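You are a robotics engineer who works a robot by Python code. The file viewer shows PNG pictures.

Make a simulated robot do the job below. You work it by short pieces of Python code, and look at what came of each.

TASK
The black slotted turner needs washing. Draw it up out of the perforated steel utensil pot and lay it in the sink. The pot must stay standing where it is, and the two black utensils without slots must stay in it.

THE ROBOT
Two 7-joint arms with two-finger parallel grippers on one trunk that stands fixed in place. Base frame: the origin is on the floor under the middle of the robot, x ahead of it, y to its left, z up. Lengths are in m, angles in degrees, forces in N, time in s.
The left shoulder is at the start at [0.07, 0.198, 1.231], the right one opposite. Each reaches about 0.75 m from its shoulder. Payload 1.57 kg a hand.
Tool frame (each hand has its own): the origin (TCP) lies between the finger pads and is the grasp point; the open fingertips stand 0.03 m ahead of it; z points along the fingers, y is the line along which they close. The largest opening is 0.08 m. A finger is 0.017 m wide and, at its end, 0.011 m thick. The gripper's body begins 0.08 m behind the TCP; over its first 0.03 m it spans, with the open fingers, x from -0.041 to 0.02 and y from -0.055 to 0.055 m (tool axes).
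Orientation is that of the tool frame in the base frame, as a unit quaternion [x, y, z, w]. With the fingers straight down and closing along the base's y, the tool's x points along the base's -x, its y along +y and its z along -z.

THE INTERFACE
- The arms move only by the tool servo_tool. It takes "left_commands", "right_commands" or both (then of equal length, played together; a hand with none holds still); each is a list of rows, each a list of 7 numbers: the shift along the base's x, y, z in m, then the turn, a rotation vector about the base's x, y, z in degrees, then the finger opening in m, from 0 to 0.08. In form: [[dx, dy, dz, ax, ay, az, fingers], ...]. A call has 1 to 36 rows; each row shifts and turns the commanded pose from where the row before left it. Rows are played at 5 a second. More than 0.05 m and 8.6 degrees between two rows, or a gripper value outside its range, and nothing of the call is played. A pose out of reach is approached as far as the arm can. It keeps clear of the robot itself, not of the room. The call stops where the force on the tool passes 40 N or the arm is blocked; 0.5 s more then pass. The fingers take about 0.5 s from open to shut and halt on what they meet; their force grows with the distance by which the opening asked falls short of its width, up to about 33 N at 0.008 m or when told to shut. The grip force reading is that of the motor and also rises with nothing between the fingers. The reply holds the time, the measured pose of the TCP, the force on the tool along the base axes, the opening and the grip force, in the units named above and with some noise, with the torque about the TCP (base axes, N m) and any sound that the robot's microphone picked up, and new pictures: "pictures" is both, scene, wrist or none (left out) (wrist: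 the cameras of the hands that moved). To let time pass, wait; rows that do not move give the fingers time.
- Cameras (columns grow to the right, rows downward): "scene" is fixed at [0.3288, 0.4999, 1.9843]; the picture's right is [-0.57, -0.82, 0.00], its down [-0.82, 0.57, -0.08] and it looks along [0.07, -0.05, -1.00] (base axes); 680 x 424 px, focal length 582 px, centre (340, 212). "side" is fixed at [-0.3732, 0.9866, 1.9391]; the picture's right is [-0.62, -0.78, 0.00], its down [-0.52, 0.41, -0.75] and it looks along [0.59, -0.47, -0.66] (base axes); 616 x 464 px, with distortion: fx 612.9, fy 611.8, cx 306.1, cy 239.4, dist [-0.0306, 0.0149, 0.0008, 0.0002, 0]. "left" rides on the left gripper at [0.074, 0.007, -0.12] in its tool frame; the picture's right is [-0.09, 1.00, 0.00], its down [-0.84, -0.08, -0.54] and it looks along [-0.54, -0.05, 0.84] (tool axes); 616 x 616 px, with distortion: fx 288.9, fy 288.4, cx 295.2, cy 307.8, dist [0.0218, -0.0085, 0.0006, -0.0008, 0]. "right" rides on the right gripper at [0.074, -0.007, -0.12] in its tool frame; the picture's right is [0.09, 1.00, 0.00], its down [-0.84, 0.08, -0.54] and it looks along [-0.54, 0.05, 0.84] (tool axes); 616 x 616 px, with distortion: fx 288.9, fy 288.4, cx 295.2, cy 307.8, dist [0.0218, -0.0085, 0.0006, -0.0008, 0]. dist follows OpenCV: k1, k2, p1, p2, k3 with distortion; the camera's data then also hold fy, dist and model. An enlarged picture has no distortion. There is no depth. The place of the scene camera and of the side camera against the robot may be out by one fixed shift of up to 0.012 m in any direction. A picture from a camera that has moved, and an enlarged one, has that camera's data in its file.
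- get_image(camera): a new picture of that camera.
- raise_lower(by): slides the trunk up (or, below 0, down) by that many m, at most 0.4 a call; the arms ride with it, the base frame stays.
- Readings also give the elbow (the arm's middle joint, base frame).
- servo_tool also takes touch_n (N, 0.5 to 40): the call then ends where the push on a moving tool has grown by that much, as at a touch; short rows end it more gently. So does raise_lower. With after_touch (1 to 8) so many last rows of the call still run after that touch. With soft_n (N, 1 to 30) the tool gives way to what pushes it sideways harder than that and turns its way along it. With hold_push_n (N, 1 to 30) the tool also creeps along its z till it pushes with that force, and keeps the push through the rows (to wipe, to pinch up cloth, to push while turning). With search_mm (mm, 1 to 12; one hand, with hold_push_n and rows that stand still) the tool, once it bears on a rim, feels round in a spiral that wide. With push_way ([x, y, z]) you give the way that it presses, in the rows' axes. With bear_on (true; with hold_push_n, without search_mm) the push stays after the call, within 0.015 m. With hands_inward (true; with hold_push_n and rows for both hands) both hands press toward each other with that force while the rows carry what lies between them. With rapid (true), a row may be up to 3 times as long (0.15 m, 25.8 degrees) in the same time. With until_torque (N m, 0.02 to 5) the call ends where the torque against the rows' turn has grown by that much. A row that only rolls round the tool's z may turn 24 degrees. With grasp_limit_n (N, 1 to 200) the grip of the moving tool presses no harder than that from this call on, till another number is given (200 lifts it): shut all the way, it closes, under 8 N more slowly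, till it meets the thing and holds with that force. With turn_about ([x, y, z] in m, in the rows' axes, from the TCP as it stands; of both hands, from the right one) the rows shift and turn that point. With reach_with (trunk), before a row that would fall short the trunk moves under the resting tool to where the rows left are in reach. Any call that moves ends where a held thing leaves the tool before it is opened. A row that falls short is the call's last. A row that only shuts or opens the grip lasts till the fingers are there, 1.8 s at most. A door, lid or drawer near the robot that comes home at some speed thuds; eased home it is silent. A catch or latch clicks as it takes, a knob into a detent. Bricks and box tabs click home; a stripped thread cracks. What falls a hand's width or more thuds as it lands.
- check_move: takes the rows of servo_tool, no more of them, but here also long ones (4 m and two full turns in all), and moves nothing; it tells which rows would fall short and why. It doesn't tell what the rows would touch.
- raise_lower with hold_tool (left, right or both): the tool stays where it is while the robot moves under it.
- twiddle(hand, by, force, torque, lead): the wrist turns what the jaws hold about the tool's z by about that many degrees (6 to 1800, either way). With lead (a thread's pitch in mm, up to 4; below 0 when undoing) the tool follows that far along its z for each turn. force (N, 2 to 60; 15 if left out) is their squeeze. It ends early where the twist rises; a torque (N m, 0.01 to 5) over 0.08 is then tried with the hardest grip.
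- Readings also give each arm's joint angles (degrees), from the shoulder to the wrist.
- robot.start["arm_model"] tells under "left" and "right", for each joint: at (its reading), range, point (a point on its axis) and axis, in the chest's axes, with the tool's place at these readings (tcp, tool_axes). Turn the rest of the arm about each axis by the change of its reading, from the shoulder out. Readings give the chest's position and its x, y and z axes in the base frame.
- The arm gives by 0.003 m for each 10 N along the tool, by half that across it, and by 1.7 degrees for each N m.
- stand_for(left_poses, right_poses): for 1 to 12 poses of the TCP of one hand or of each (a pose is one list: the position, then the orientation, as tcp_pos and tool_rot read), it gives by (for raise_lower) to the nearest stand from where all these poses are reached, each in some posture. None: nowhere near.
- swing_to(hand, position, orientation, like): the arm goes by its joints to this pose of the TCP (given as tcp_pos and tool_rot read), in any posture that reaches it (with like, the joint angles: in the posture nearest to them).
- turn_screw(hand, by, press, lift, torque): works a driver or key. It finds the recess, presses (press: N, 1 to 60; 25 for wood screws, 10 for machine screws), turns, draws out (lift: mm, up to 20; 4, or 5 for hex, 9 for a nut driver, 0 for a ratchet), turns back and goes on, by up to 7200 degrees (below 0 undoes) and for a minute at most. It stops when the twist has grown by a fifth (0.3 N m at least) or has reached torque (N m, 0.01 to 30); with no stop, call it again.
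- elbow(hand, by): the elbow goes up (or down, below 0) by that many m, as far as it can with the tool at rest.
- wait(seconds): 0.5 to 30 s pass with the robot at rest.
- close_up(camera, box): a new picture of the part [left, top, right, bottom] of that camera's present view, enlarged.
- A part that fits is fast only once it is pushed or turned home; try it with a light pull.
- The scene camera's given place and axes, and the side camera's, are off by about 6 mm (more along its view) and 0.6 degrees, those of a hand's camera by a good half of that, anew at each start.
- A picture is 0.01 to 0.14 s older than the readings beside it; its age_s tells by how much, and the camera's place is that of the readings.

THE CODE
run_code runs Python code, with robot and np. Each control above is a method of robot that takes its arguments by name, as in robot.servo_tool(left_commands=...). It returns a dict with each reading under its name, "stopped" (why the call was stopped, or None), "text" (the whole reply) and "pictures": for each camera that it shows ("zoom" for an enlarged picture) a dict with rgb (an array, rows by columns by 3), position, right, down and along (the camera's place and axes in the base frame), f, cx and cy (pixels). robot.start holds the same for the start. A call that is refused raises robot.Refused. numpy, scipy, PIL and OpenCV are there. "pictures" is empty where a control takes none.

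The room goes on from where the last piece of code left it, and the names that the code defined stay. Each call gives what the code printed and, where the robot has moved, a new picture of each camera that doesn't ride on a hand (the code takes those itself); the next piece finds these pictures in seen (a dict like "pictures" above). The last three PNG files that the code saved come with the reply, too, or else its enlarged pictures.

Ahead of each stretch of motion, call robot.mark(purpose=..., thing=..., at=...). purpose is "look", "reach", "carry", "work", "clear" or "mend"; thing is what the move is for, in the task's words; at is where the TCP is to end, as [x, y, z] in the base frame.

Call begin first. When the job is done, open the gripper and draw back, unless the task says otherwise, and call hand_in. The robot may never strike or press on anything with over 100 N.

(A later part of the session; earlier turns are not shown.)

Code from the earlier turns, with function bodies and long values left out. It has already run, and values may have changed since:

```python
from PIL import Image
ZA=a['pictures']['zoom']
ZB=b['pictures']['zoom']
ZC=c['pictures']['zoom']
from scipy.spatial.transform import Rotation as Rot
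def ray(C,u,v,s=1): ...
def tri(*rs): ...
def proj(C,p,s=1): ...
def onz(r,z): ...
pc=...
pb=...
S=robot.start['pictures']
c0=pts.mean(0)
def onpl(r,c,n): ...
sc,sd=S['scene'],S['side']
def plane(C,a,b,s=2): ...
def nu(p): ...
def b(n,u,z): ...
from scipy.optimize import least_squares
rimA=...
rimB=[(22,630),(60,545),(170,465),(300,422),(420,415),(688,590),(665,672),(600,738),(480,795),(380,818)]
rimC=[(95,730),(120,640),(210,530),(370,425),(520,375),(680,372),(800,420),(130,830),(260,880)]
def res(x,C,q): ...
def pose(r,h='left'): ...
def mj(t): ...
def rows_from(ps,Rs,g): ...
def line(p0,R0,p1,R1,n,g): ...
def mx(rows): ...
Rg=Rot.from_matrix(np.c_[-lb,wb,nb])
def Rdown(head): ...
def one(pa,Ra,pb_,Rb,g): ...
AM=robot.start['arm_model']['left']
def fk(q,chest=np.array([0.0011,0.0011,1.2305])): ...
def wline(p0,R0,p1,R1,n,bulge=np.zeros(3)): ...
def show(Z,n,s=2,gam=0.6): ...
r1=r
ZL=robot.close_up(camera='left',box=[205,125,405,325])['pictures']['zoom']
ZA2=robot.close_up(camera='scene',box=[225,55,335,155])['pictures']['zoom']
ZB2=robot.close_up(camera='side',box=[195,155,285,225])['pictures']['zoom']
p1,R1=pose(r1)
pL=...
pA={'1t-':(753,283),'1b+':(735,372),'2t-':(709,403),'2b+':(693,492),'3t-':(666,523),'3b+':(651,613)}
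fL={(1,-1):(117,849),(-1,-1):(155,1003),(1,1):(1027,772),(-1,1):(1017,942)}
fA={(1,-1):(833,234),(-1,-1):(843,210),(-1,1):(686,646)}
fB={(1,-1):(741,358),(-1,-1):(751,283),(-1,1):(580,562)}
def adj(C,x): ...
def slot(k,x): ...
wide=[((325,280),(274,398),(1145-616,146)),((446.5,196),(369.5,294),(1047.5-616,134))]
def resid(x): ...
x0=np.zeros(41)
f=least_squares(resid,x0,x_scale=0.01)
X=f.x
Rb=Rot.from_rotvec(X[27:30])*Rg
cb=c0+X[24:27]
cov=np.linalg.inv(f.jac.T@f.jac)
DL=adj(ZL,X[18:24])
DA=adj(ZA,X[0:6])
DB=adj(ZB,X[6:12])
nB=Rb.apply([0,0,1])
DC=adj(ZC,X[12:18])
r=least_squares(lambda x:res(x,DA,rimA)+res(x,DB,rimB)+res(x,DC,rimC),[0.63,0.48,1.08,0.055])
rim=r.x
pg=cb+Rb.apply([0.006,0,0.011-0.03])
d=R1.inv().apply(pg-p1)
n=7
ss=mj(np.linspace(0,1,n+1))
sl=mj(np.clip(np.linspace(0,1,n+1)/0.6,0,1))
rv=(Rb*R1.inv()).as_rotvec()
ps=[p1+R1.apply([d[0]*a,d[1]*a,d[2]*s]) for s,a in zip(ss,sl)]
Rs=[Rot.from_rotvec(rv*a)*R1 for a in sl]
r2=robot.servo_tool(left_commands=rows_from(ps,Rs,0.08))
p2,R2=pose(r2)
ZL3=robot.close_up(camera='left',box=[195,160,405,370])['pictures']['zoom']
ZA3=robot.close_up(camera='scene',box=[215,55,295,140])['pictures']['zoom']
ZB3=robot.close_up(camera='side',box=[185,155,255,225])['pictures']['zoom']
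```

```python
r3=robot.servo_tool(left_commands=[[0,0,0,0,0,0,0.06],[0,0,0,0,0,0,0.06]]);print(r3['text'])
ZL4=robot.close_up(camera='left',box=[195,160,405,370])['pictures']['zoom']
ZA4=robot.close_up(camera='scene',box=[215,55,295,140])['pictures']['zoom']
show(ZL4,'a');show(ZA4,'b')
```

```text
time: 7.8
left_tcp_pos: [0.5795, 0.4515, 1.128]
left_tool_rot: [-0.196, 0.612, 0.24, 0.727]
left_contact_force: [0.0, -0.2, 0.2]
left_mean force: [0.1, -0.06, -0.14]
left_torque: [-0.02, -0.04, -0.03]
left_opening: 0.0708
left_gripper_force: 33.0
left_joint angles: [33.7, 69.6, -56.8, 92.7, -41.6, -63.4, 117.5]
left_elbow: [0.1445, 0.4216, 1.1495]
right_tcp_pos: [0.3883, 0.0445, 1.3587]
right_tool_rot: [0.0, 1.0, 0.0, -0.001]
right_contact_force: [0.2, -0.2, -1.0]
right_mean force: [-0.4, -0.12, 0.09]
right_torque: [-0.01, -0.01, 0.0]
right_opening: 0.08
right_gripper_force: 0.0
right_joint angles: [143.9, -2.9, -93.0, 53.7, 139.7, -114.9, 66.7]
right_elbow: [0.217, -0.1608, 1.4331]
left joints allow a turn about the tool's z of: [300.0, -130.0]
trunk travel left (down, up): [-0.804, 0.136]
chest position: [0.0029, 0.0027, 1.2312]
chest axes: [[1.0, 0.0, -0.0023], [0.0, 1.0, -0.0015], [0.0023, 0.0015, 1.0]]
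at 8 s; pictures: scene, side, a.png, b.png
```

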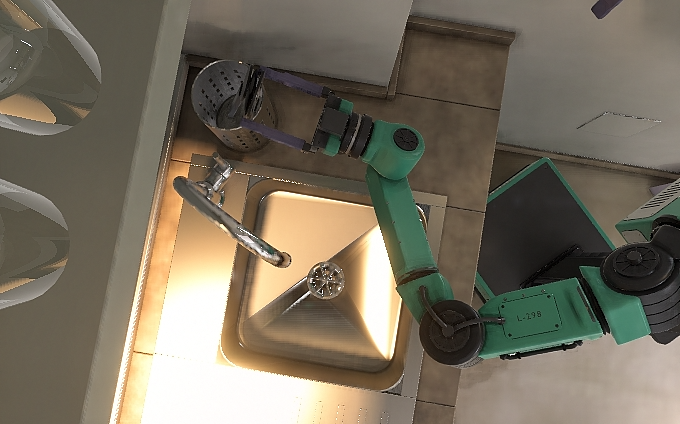

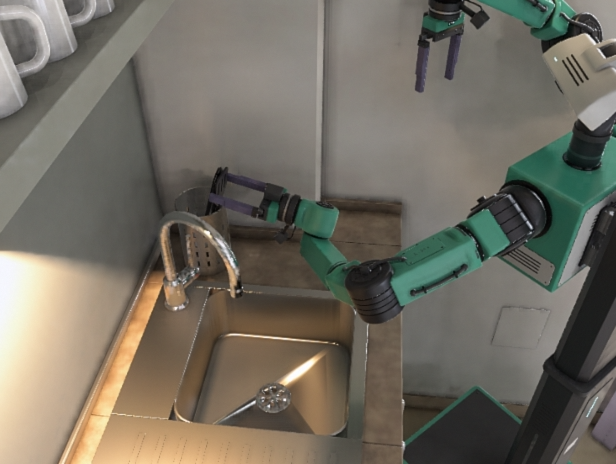

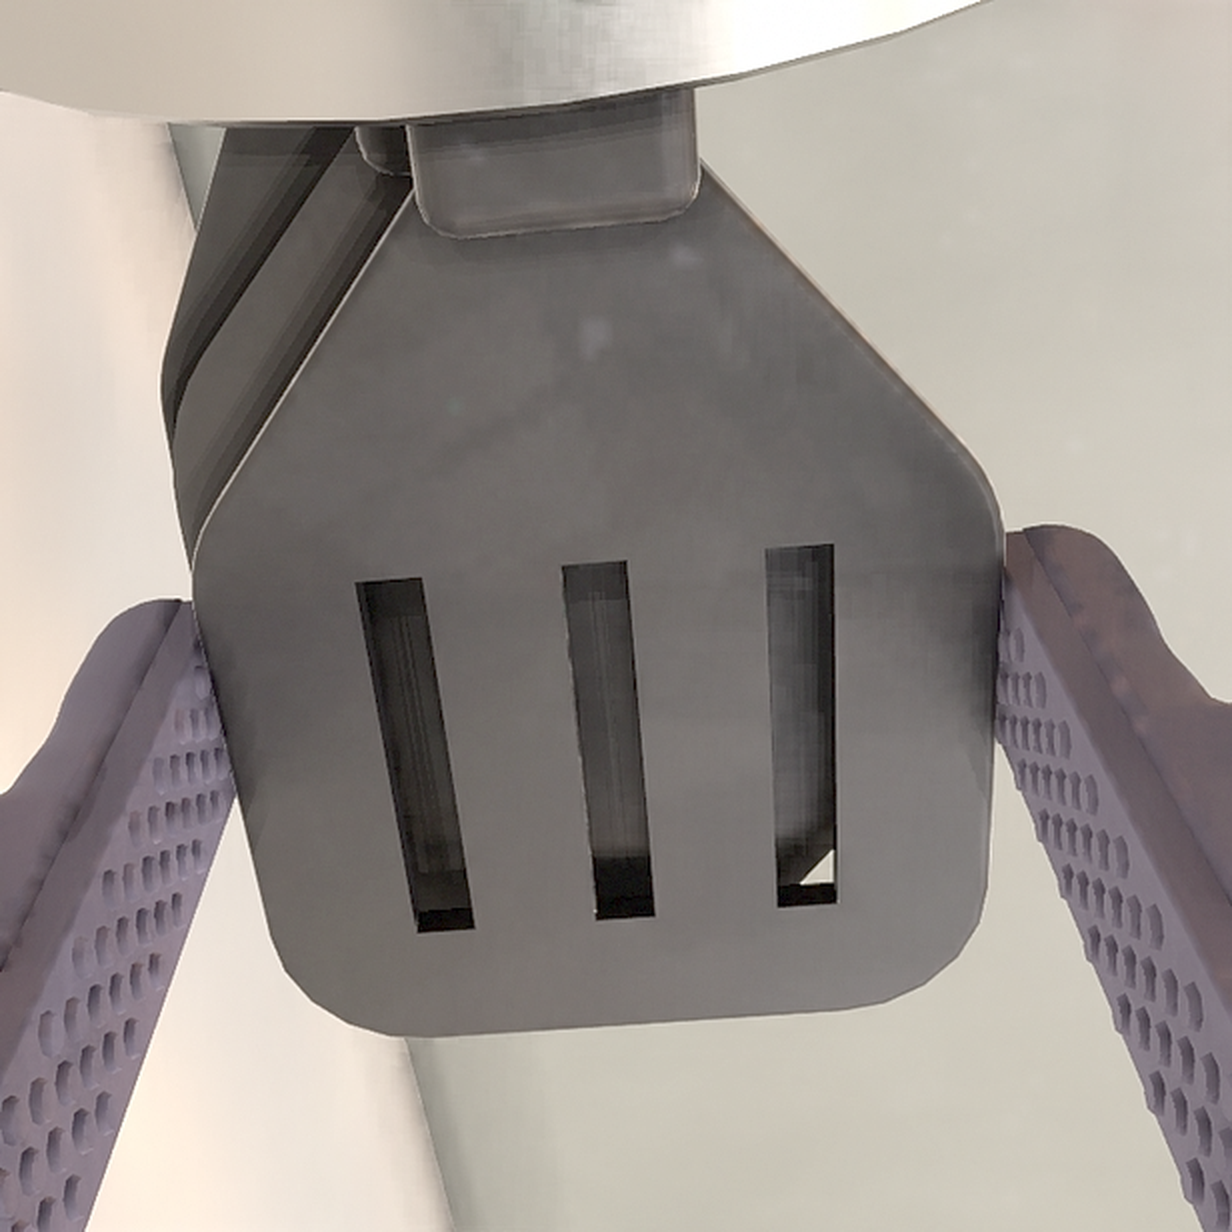

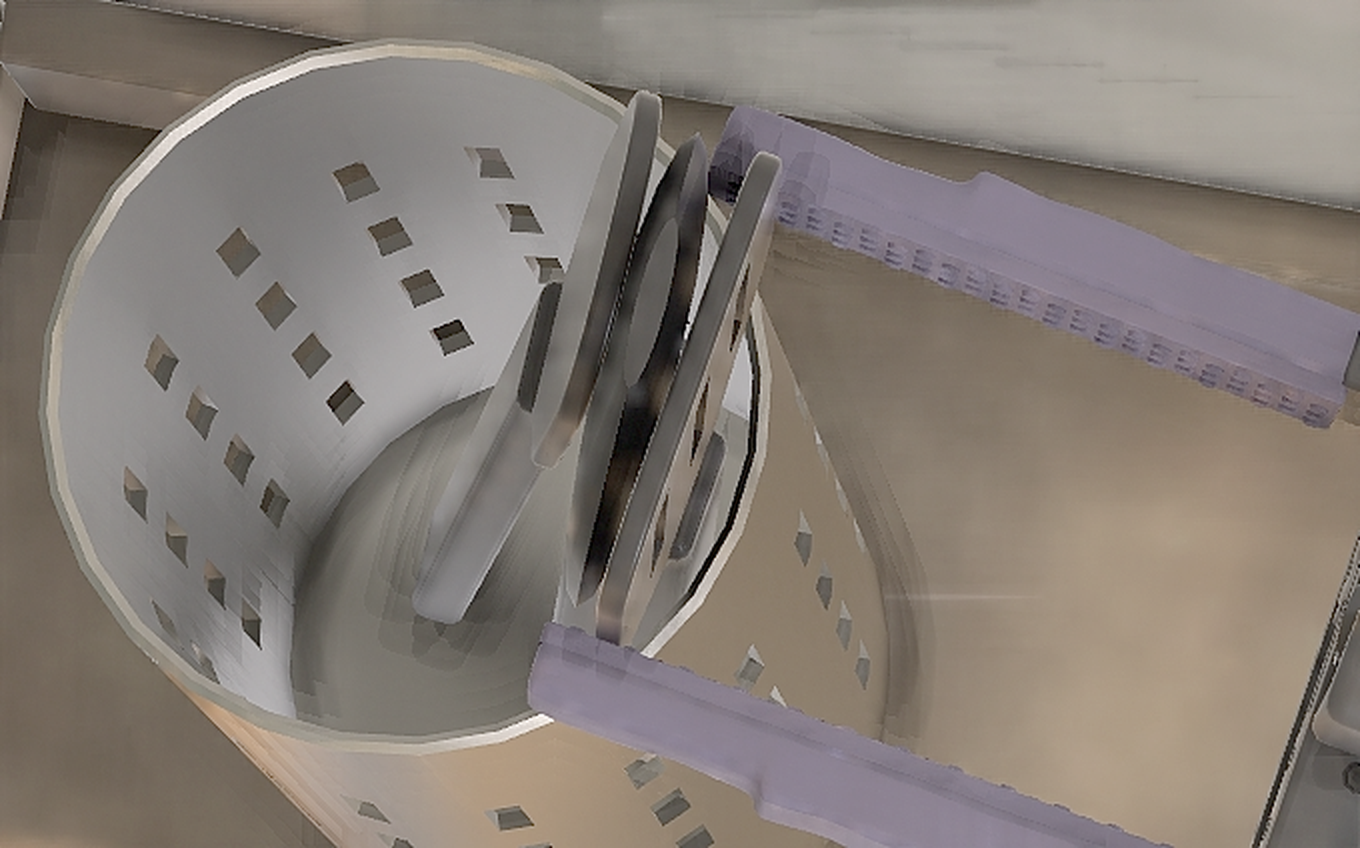

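```python
p3,R3=pose(r3)
ax=-Rb.apply([1,0,0])
robot.mark(purpose='carry',thing='black slotted turner',at=[float(x) for x in p3+0.21*ax])
r4=robot.servo_tool(left_commands=line(p3,R3,p3+0.11*ax+0.001*nB,R3,10,0.06),pictures='wrist');print(r4['text'])
show(r4['pictures']['left'],'a')
show(robot.close_up(camera='side',box=[150,90,310,290])['pictures']['zoom'],'b')
show(robot.close_up(camera='scene',box=[180,30,320,160])['pictures']['zoom'],'c')
```

```text
time: 10.0
left_tcp_pos: [0.565, 0.4394, 1.2387]
left_tool_rot: [-0.195, 0.612, 0.243, 0.727]
left_contact_force: [-0.3, 0.5, -0.4]
left_torque: [0.01, 0.04, 0.0]
left_opening: 0.0708
left_gripper_force: 33.1
left_joint angles: [38.8, 77.0, -49.0, 107.7, -26.6, -65.1, 100.5]
left_elbow: [0.1309, 0.4362, 1.1837]
right_tcp_pos: [0.3884, 0.0446, 1.3587]
right_tool_rot: [0.0, 1.0, 0.0, -0.001]
right_contact_force: [0.4, -0.2, 0.3]
right_torque: [0.03, -0.02, -0.05]
right_opening: 0.08
right_gripper_force: 0.1
right_joint angles: [143.8, -2.9, -93.0, 53.7, 139.7, -114.9, 66.7]
right_elbow: [0.2151, -0.1592, 1.4299]
left joints allow a turn about the tool's z of: [280.0, -170.0]
trunk travel left (down, up): [-0.804, 0.136]
chest position: [0.0029, 0.0027, 1.2312]
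chest axes: [[1.0, 0.0, -0.0023], [0.0, 1.0, -0.0016], [0.0023, 0.0016, 1.0]]
at 10 s; pictures: scene, side, a.png, b.png, c.png
```

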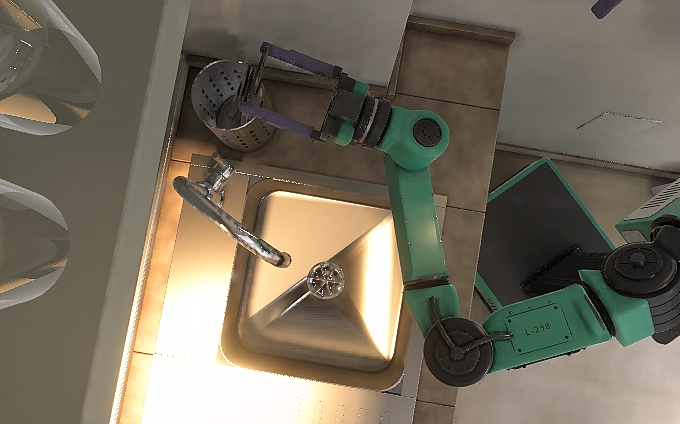

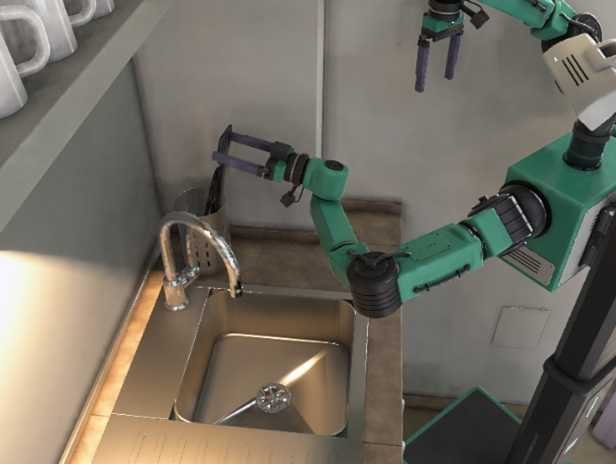

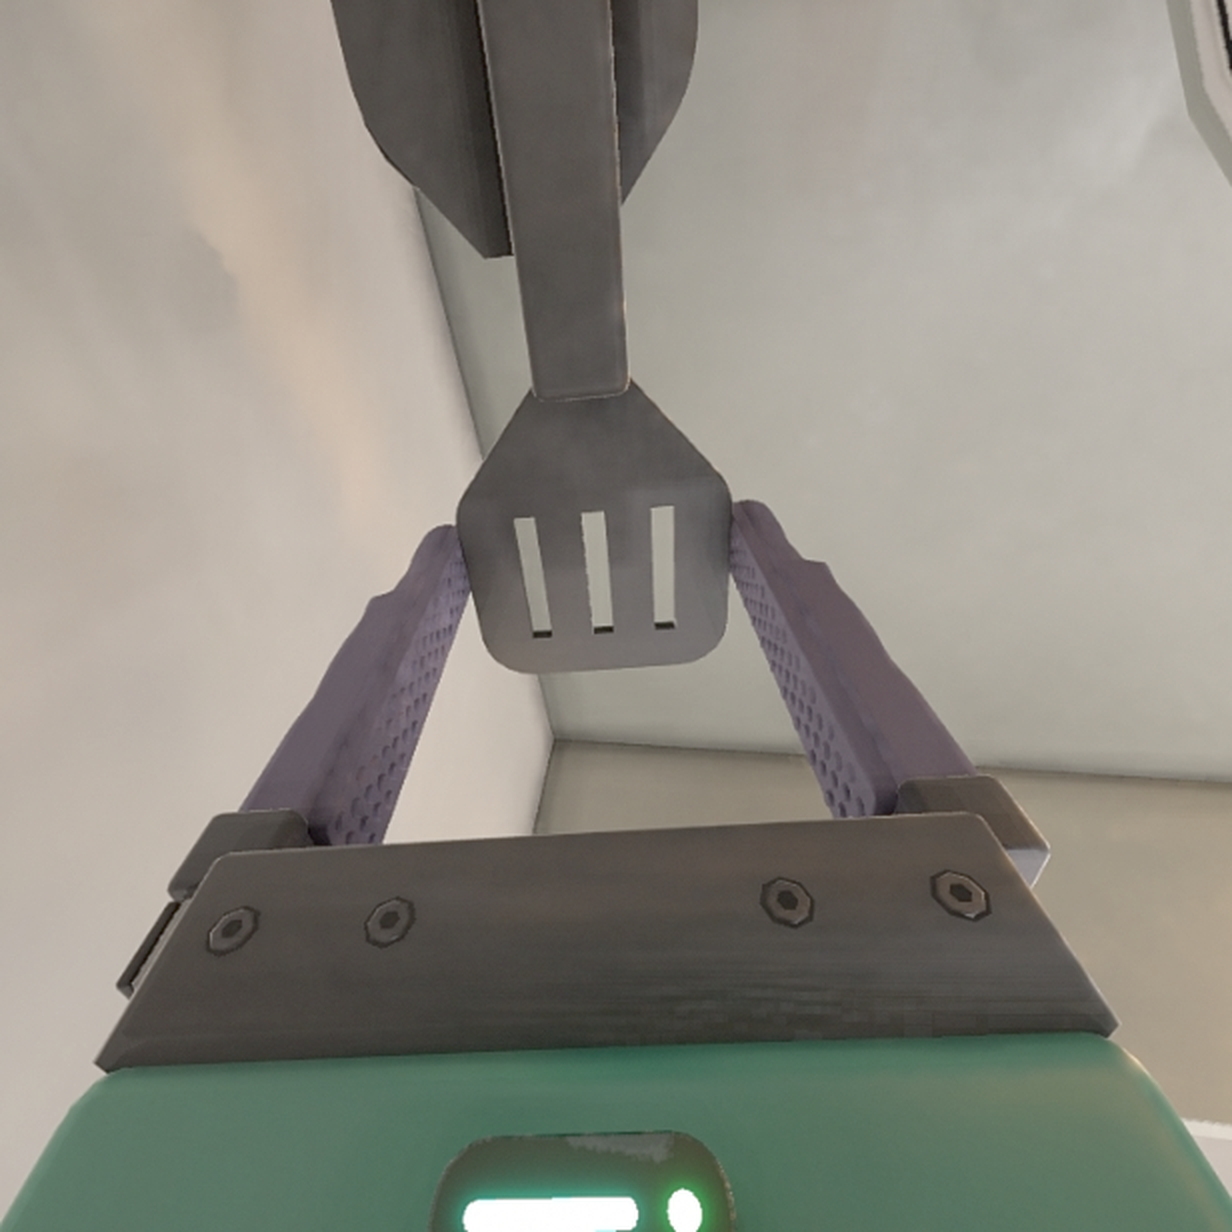

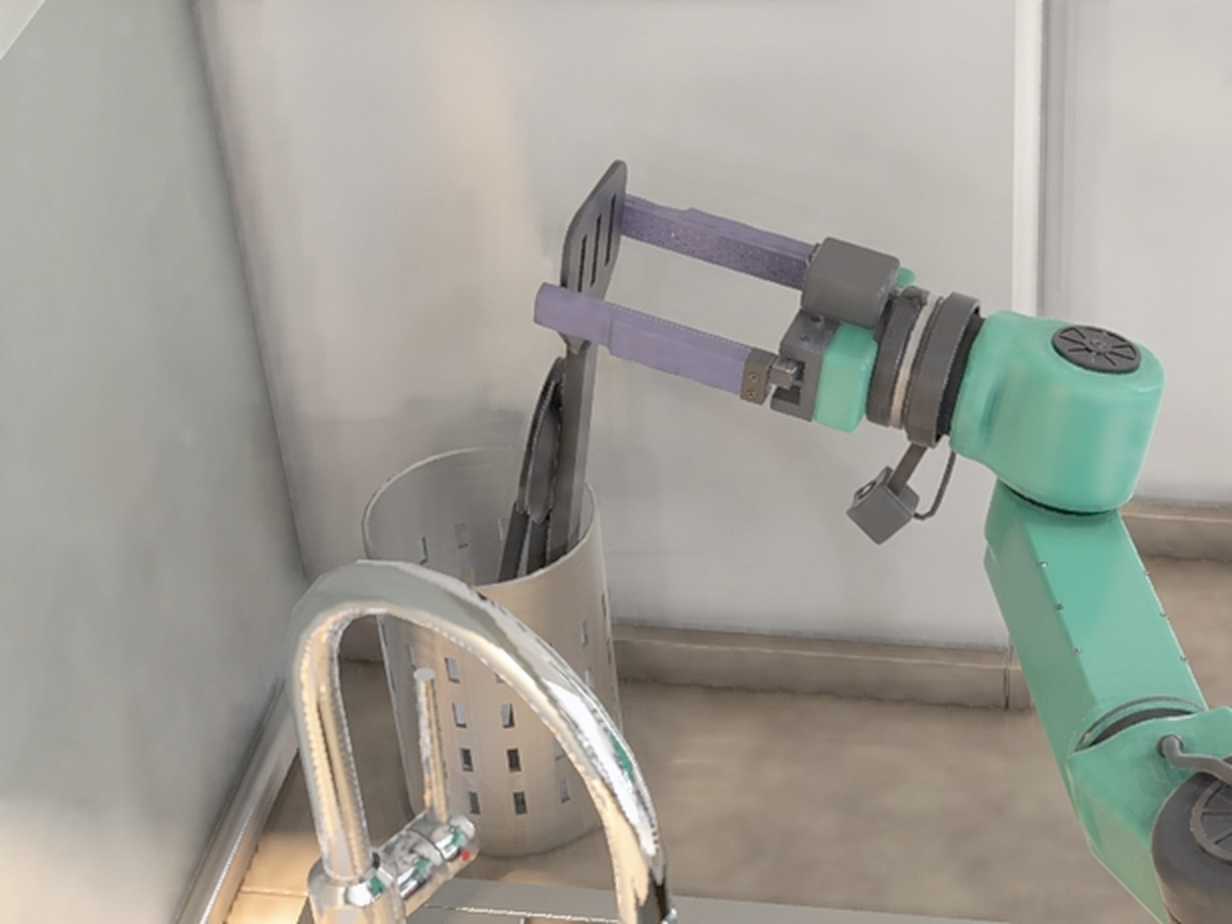

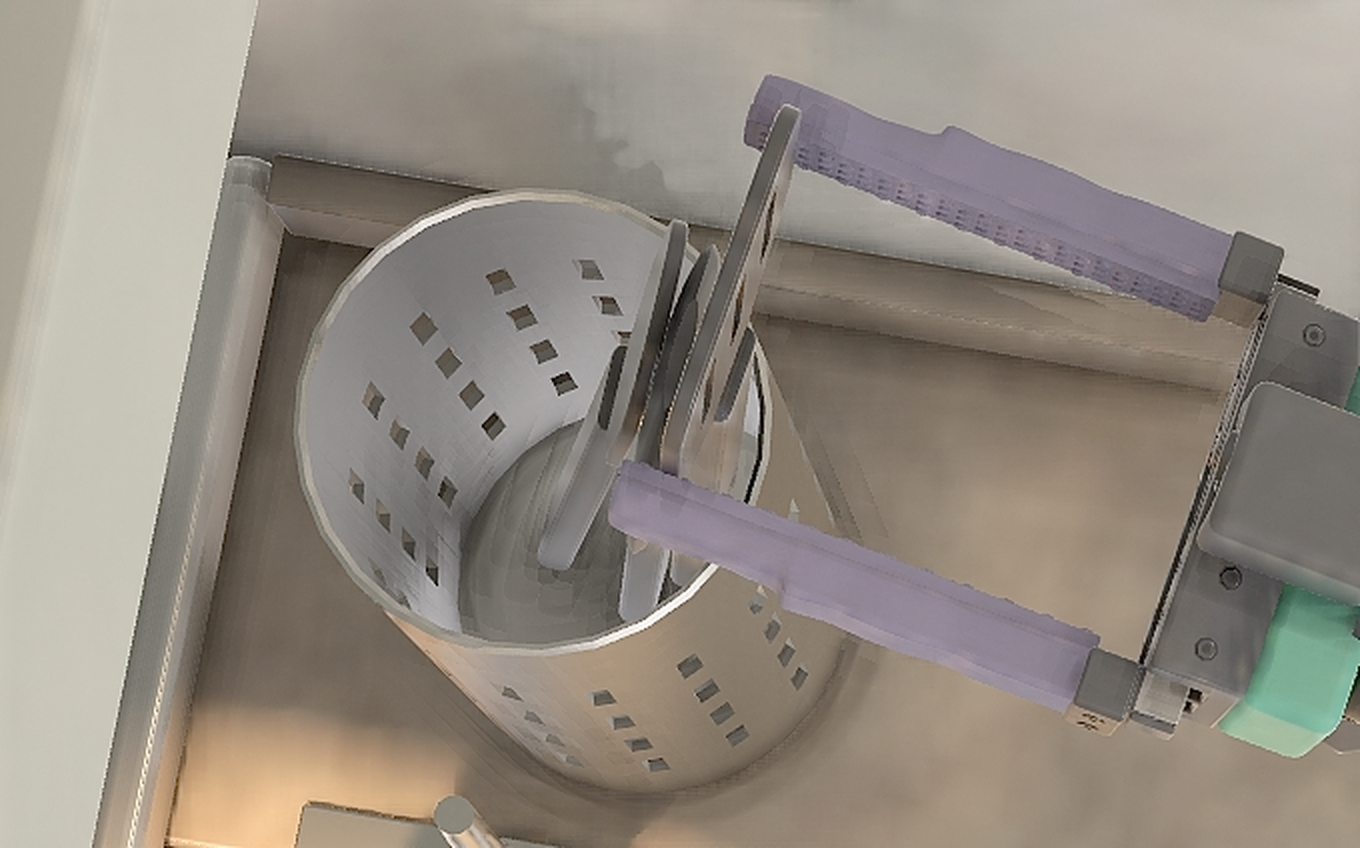

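```python
ZS=robot.close_up(camera='scene',box=[210,165,430,400])['pictures']['zoom']
ZD=robot.close_up(camera='side',box=[165,275,385,450])['pictures']['zoom']
DS=adj(ZS,X[0:6]);DD=adj(ZD,X[6:12])
from PIL import ImageDraw
def overlay(Z,D,name,loops):
    im=Image.fromarray(Z['rgb']);im=im.resize((im.width*2,im.height*2),Image.LANCZOS);dr=ImageDraw.Draw(im)
    for L,col in loops:
        dr.line([tuple(proj(D,p,2)) for p in L],fill=col,width=1)
    im.save(name+'.png')
def rect(n0,n1,u0,u1,z): return [b(n0,u0,z),b(n1,u0,z),b(n1,u1,z),b(n0,u1,z),b(n0,u0,z)]
dc=nu(X[35:38]);print(dc)
loops=[(rect(dc[0]-.172,dc[0]+.172,dc[1]-.175,dc[1]+.175,0.902),'red'),(rect(dc[0]-.15,dc[0]+.15,dc[1]-.153,dc[1]+.153,0.755),'blue'),([b(.55-.04*-.2,.075-.04,.757),b(.55-.23*.2,.075+.226,.757)],'green')]
overlay(ZS,DS,'a',loops);overlay(ZD,DD,'b',loops)
```

```text
[0.6099 0.1675 0.7464]
at 10 s; pictures: a.png, b.png
```

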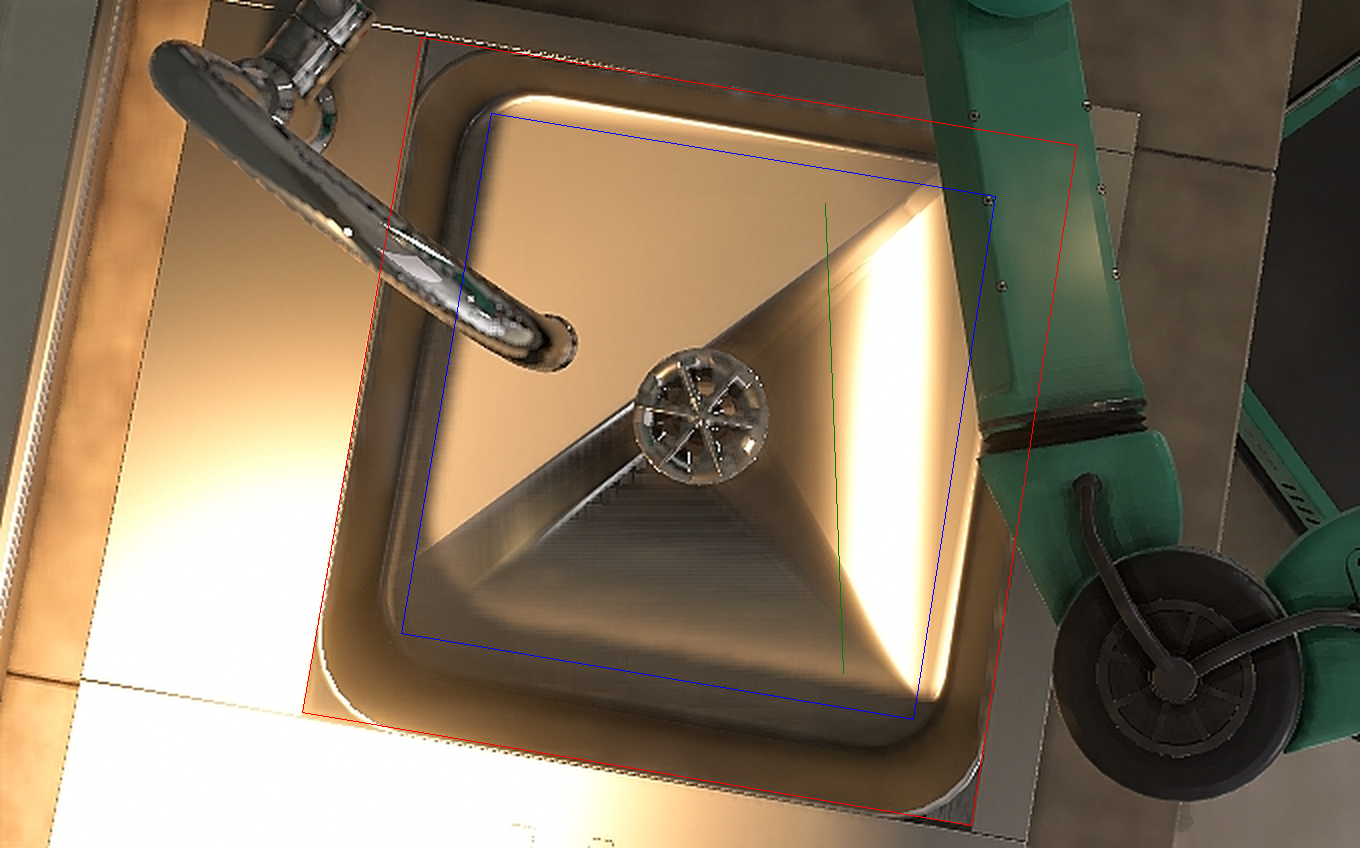

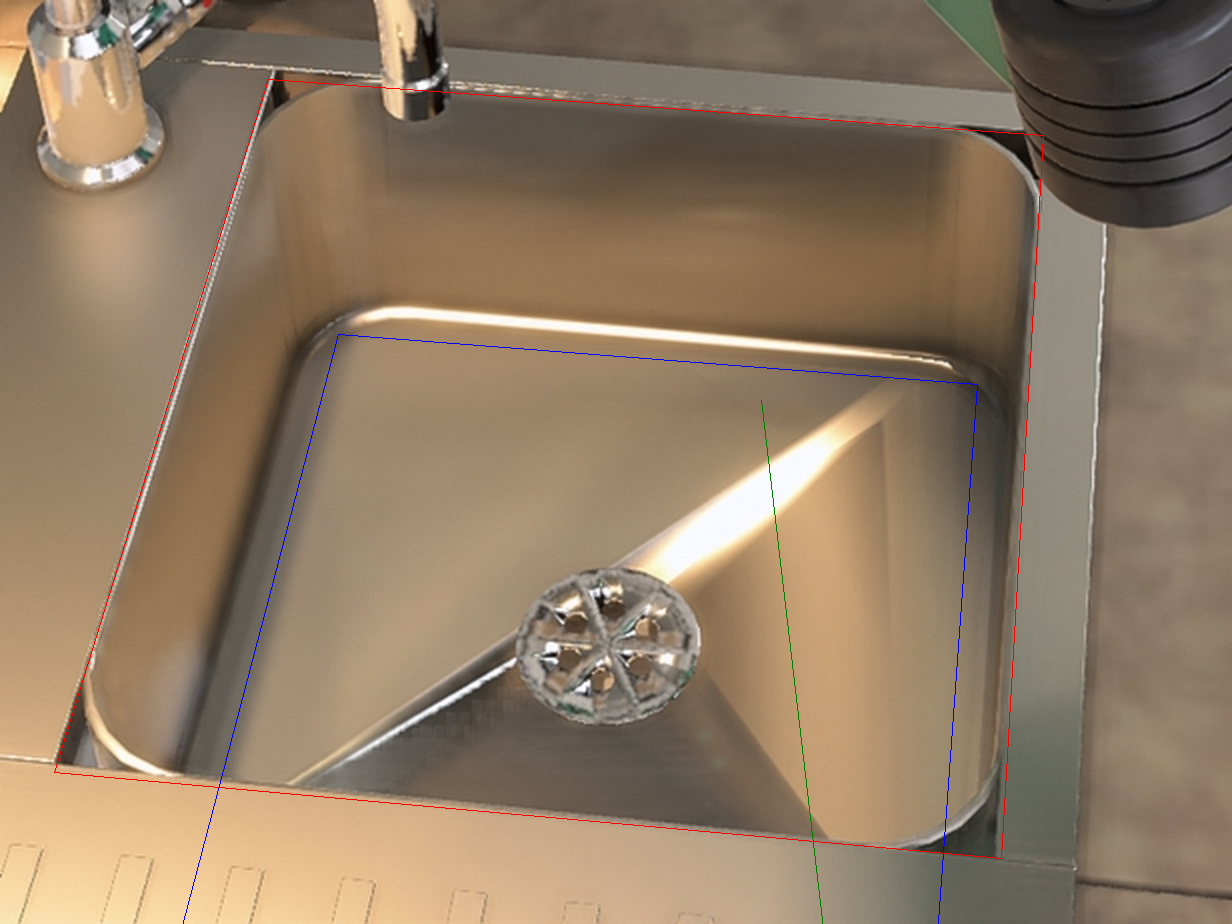

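```python
p4,R4=pose(r4)
Rd=Rdown(b(0.2,-0.98,0));pput=b(0.55,0.078,0.774);pover=pput+[0,0,0.19]
def bez(Ps,t):
    Ps=[np.array(p,float) for p in Ps]
    while len(Ps)>1: Ps=[a+(c-a)*t for a,c in zip(Ps[:-1],Ps[1:])]
    return Ps[0]
N=32;T=np.arange(N+1)
lift=mj(np.clip(T/11,0,1))*0.11
def trap(t,a=0.25):
    t=np.clip(t,0,1);v=1/(1-a)
    return np.where(t<a,v*t*t/(2*a),np.where(t>1-a,1-v*(1-t)**2/(2*a),v*(t-a/2)))
s=trap((T-8)/(N-8));sr=trap((T-9)/(N-10))
ptop=p4+0.11*ax
ctrl=[ptop,ptop+b(-0.05,0.0,0.01),b(0.56,0.06,1.15),pover]
rv=(Rd*R4.inv()).as_rotvec();print(np.degrees(np.linalg.norm(rv)))
ps=[p4+ax*l+bez(ctrl,si)-ptop for l,si in zip(lift,s)]
Rs=[Rot.from_rotvec(rv*a)*R4 for a in sr]
rows5=rows_from(ps,Rs,0.06);print(mx(rows5))
tap=np.array([b(*q) for q in [(0.836,0.041,1.11),(0.792,0.066,1.184),(0.75,0.09,1.197),(0.707,0.114,1.184),(0.674,0.133,1.14),(0.671,0.135,1.09),(0.671,0.135,1.048)]])
q=np.array(r4['left_joint angles'],float);lo,hi=np.array(AM['range']).T
def ik(q,p,R):
    def e(x):
        t,M,_=fk(x);return np.r_[(t-p)*1000,Rot.from_matrix(M@R.as_matrix().T).as_rotvec()*300,(x-q)*0.05]
    return least_squares(e,np.clip(q,lo+.1,hi-.1),bounds=(lo,hi)).x
down=[pover+[0,0,-0.19*k/4] for k in range(1,5)]
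for i,(p,R) in enumerate(zip(ps+down,Rs+[Rd]*4)):
    q=ik(q,p,R);pt=fk(q)[2]
    tur=np.array([p+R.apply([x,0,0.0225]) for x in np.linspace(-.04,.23,20)]);hand=np.array([p+R.apply([0,0,z]) for z in np.linspace(-.25,.03,20)])
    dm=lambda A:np.linalg.norm(A[:,None]-tap[None],axis=2).min()
    print(i,nu(p).round(3),'end',nu(tur[-1]).round(3),'rimdist %.3f tap %.3f %.3f'%(np.linalg.norm(tur[-1][:2]-rim[:2]),dm(tur),dm(hand)),q.round(),nu(pt[3]).round(2))
print(robot.check_move(left_commands=rows5+one(pover,Rd,pput,Rd,0.06))['text'])
```

```text
115.79798561275454
(np.float64(0.032920196973248286), np.float64(7.018059734106353))
0 [ 0.709 -0.095  1.239] end [ 0.772 -0.102  1.016] rimdist 0.033 tap 0.162 0.184 [ 39.  76. -49. 106. -27. -64. 100.] [0.4  0.21 1.18]
1 [ 0.709 -0.095  1.241] end [ 0.771 -0.102  1.019] rimdist 0.034 tap 0.162 0.185 [ 39.  76. -49. 107. -26. -65. 100.] [0.4  0.21 1.18]
2 [ 0.708 -0.095  1.248] end [ 0.77  -0.101  1.026] rimdist 0.035 tap 0.162 0.188 [ 40.  76. -49. 107. -25. -65.  99.] [0.4  0.21 1.18]
3 [ 0.706 -0.094  1.258] end [ 0.768 -0.101  1.036] rimdist 0.037 tap 0.162 0.192 [ 41.  77. -48. 108. -24. -65.  97.] [0.41 0.21 1.18]
4 [ 0.704 -0.094  1.271] end [ 0.766 -0.101  1.049] rimdist 0.039 tap 0.162 0.198 [ 42.  77. -47. 109. -22. -65.  95.] [0.41 0.21 1.19]
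5 [ 0.701 -0.094  1.286] end [ 0.763 -0.101  1.063] rimdist 0.042 tap 0.162 0.206 [ 44.  77. -46. 110. -20. -66.  92.] [0.41 0.21 1.19]
6 [ 0.699 -0.094  1.3  ] end [ 0.761 -0.1    1.078] rimdist 0.044 tap 0.162 0.214 [ 45.  77. -46. 111. -18. -66.  89.] [0.41 0.21 1.19]
7 [ 0.696 -0.093  1.314] end [ 0.758 -0.1    1.092] rimdist 0.047 tap 0.162 0.223 [ 47.  76. -45. 112. -16. -67.  87.] [0.41 0.21 1.19]
8 [ 0.694 -0.093  1.327] end [ 0.756 -0.1    1.105] rimdist 0.049 tap 0.162 0.232 [ 49.  76. -44. 112. -14. -67.  84.] [0.41 0.2  1.19]
9 [ 0.691 -0.093  1.338] end [ 0.754 -0.1    1.115] rimdist 0.051 tap 0.163 0.238 [ 51.  75. -44. 112. -12. -68.  82.] [0.41 0.2  1.19]
10 [ 0.688 -0.093  1.345] end [ 0.749 -0.098  1.122] rimdist 0.057 tap 0.165 0.243 [ 52.  75. -43. 113. -10. -68.  80.] [0.41 0.2  1.2 ]
11 [ 0.684 -0.092  1.347] end [ 0.74  -0.094  1.123] rimdist 0.066 tap 0.166 0.245 [ 52.  77. -43. 115.  -7. -68.  77.] [0.41 0.2  1.2 ]
12 [ 0.679 -0.09   1.346] end [ 0.726 -0.085  1.12 ] rimdist 0.082 tap 0.168 0.244 [ 52.  79. -42. 118.  -2. -68.  75.] [0.41 0.21 1.21]
13 [ 0.672 -0.087  1.342] end [ 0.708 -0.073  1.114] rimdist 0.103 tap 0.169 0.240 [ 52.  83. -41. 121.   5. -68.  72.] [0.4  0.22 1.22]
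14 [ 0.663 -0.081  1.335] end [ 0.685 -0.054  1.107] rimdist 0.131 tap 0.168 0.233 [ 53.  88. -41. 125.  14. -66.  69.] [0.39 0.24 1.23]
15 [ 0.654 -0.073  1.324] end [ 0.66  -0.029  1.097] rimdist 0.165 tap 0.163 0.223 [ 54.  95. -41. 128.  24. -63.  66.] [0.37 0.26 1.25]
16 [ 0.644 -0.063  1.31 ] end [ 0.634 -0.003  1.088] rimdist 0.201 tap 0.142 0.211 [ 55. 102. -41. 131.  35. -60.  61.] [0.36 0.27 1.27]
17 [ 0.634 -0.052  1.294] end [0.61  0.026 1.077] rimdist 0.237 tap 0.125 0.198 [ 57. 108. -42. 134.  46. -57.  54.] [0.34 0.29 1.28]
18 [ 0.624 -0.04   1.274] end [0.588 0.056 1.067] rimdist 0.272 tap 0.116 0.186 [ 59. 113. -43. 135.  56. -55.  46.] [0.32 0.3  1.29]
19 [ 0.615 -0.027  1.253] end [0.568 0.086 1.057] rimdist 0.307 tap 0.114 0.176 [ 60. 116. -44. 136.  67. -54.  38.] [0.31 0.3  1.3 ]
20 [ 0.605 -0.014  1.229] end [0.55  0.117 1.047] rimdist 0.341 tap 0.116 0.164 [ 61. 119. -45. 137.  76. -54.  29.] [0.29 0.31 1.3 ]
21 [ 0.596 -0.001  1.204] end [0.534 0.147 1.037] rimdist 0.373 tap 0.118 0.156 [ 62. 121. -47. 136.  83. -56.  20.] [0.29 0.31 1.3 ]
22 [0.588 0.013 1.177] end [0.521 0.176 1.027] rimdist 0.402 tap 0.120 0.149 [ 62. 122. -49. 136.  89. -58.  12.] [0.28 0.31 1.3 ]
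23 [0.58  0.026 1.148] end [0.51  0.203 1.017] rimdist 0.429 tap 0.121 0.142 [ 61. 122. -51. 135.  93. -60.   6.] [0.28 0.31 1.3 ]
24 [0.572 0.038 1.119] end [0.503 0.228 1.007] rimdist 0.453 tap 0.123 0.137 [ 59. 121. -53. 133.  96. -62.  -0.] [0.29 0.31 1.3 ]
25 [0.566 0.049 1.089] end [0.498 0.251 0.997] rimdist 0.473 tap 0.124 0.134 [ 56. 120. -55. 131.  97. -64.  -5.] [0.3 0.3 1.3]
26 [0.56  0.059 1.058] end [0.497 0.27  0.987] rimdist 0.488 tap 0.127 0.133 [ 54. 117. -57. 129.  97. -67.  -9.] [0.31 0.3  1.3 ]
27 [0.556 0.067 1.029] end [0.498 0.284 0.976] rimdist 0.499 tap 0.135 0.134 [ 51. 114. -59. 127.  96. -68. -12.] [0.32 0.29 1.29]
28 [0.553 0.072 1.006] end [0.5   0.293 0.966] rimdist 0.505 tap 0.145 0.135 [ 48. 111. -60. 124.  94. -70. -14.] [0.33 0.29 1.29]
29 [0.552 0.075 0.987] end [0.502 0.299 0.957] rimdist 0.508 tap 0.154 0.134 [ 47. 108. -61. 122.  93. -71. -15.] [0.34 0.28 1.28]
30 [0.551 0.077 0.974] end [0.504 0.302 0.95 ] rimdist 0.510 tap 0.162 0.134 [ 45. 106. -62. 121.  92. -71. -16.] [0.35 0.28 1.27]
31 [0.55  0.078 0.967] end [0.504 0.303 0.944] rimdist 0.511 tap 0.166 0.134 [ 45. 105. -62. 120.  92. -70. -16.] [0.35 0.28 1.27]
32 [0.55  0.078 0.964] end [0.504 0.303 0.941] rimdist 0.511 tap 0.168 0.134 [ 45. 105. -63. 120.  91. -70. -16.] [0.35 0.28 1.27]
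33 [0.55  0.078 0.916] end [0.504 0.303 0.894] rimdist 0.511 tap 0.202 0.134 [ 41. 101. -67. 117.  86. -63. -14.] [0.36 0.27 1.26]
34 [0.55  0.078 0.869] end [0.504 0.303 0.846] rimdist 0.511 tap 0.240 0.134 [ 37.  96. -71. 112.  81. -57. -13.] [0.37 0.26 1.24]
35 [0.55  0.078 0.821] end [0.504 0.303 0.799] rimdist 0.511 tap 0.281 0.134 [ 34.  89. -74. 106.  77. -52. -12.] [0.38 0.25 1.21]
36 [0.55  0.078 0.774] end [0.504 0.303 0.752] rimdist 0.511 tap 0.324 0.136 [ 32.  82. -76.  97.  74. -48. -12.] [0.39 0.23 1.18]
every row is in reach
at 10 s; pictures: scene, side
```

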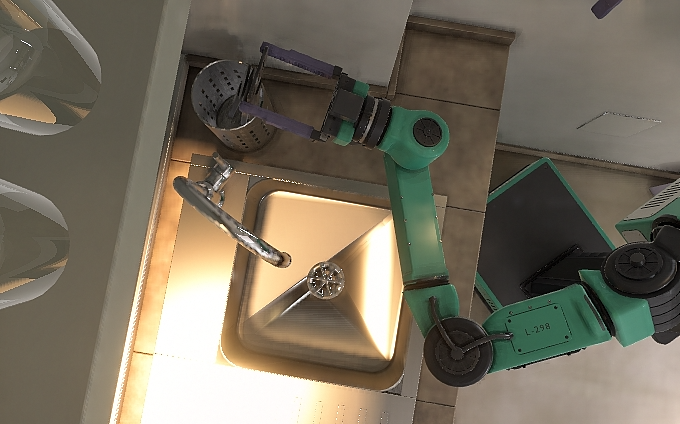

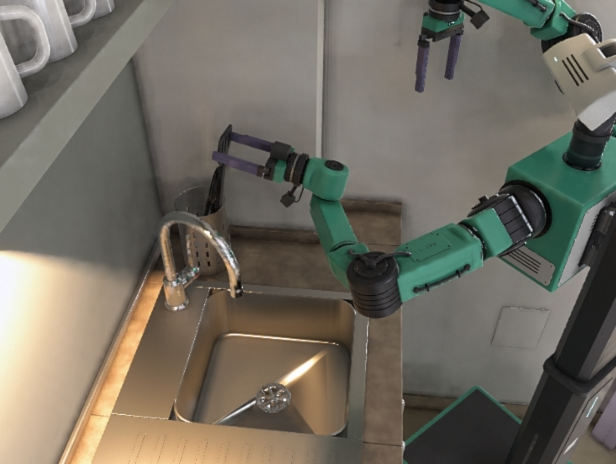

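```python
robot.mark(purpose='carry',thing='black slotted turner',at=[float(x) for x in pput])
r5=robot.servo_tool(left_commands=rows5,pictures='wrist');print(r5['text'])
show(r5['pictures']['left'],'a')
p5,R5=pose(r5)
ZS=robot.close_up(camera='scene',box=[180,40,450,400])['pictures']['zoom']
ZD=robot.close_up(camera='side',box=[160,150,420,450])['pictures']['zoom']
loops=[([p5+R5.apply([x,0,0.0225]) for x in(-.04,.23)],'red')]
overlay(ZS,adj(ZS,X[0:6]),'b',loops);overlay(ZD,adj(ZD,X[6:12]),'c',loops)
```

```text
time: 16.7
left_tcp_pos: [0.3296, 0.447, 0.9631]
left_tool_rot: [0.282, 0.959, -0.001, -0.002]
left_contact_force: [-0.7, -0.2, -0.3]
left_torque: [0.0, -0.02, 0.02]
left_opening: 0.0708
left_gripper_force: 33.5
left_joint angles: [40.2, 106.8, -58.7, 121.0, 92.5, -68.9, -15.2]
left_elbow: [0.0467, 0.443, 1.2757]
right_tcp_pos: [0.3883, 0.0444, 1.3588]
right_tool_rot: [0.0, 1.0, 0.0, -0.001]
right_contact_force: [-0.1, -0.4, 0.5]
right_torque: [0.02, -0.02, 0.0]
right_opening: 0.08
right_gripper_force: 0.1
right_joint angles: [143.8, -3.1, -92.9, 53.0, 139.5, -115.2, 66.5]
right_elbow: [0.2169, -0.1552, 1.4292]
left joints allow a turn about the tool's z of: [150.0, -180.0]
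trunk travel left (down, up): [-0.804, 0.136]
chest position: [0.0023, 0.0024, 1.2294]
chest axes: [[1.0, 0.0, -0.0018], [0.0, 1.0, -0.0018], [0.0018, 0.0018, 1.0]]
at 17 s; pictures: scene, side, a.png, b.png, c.png
```

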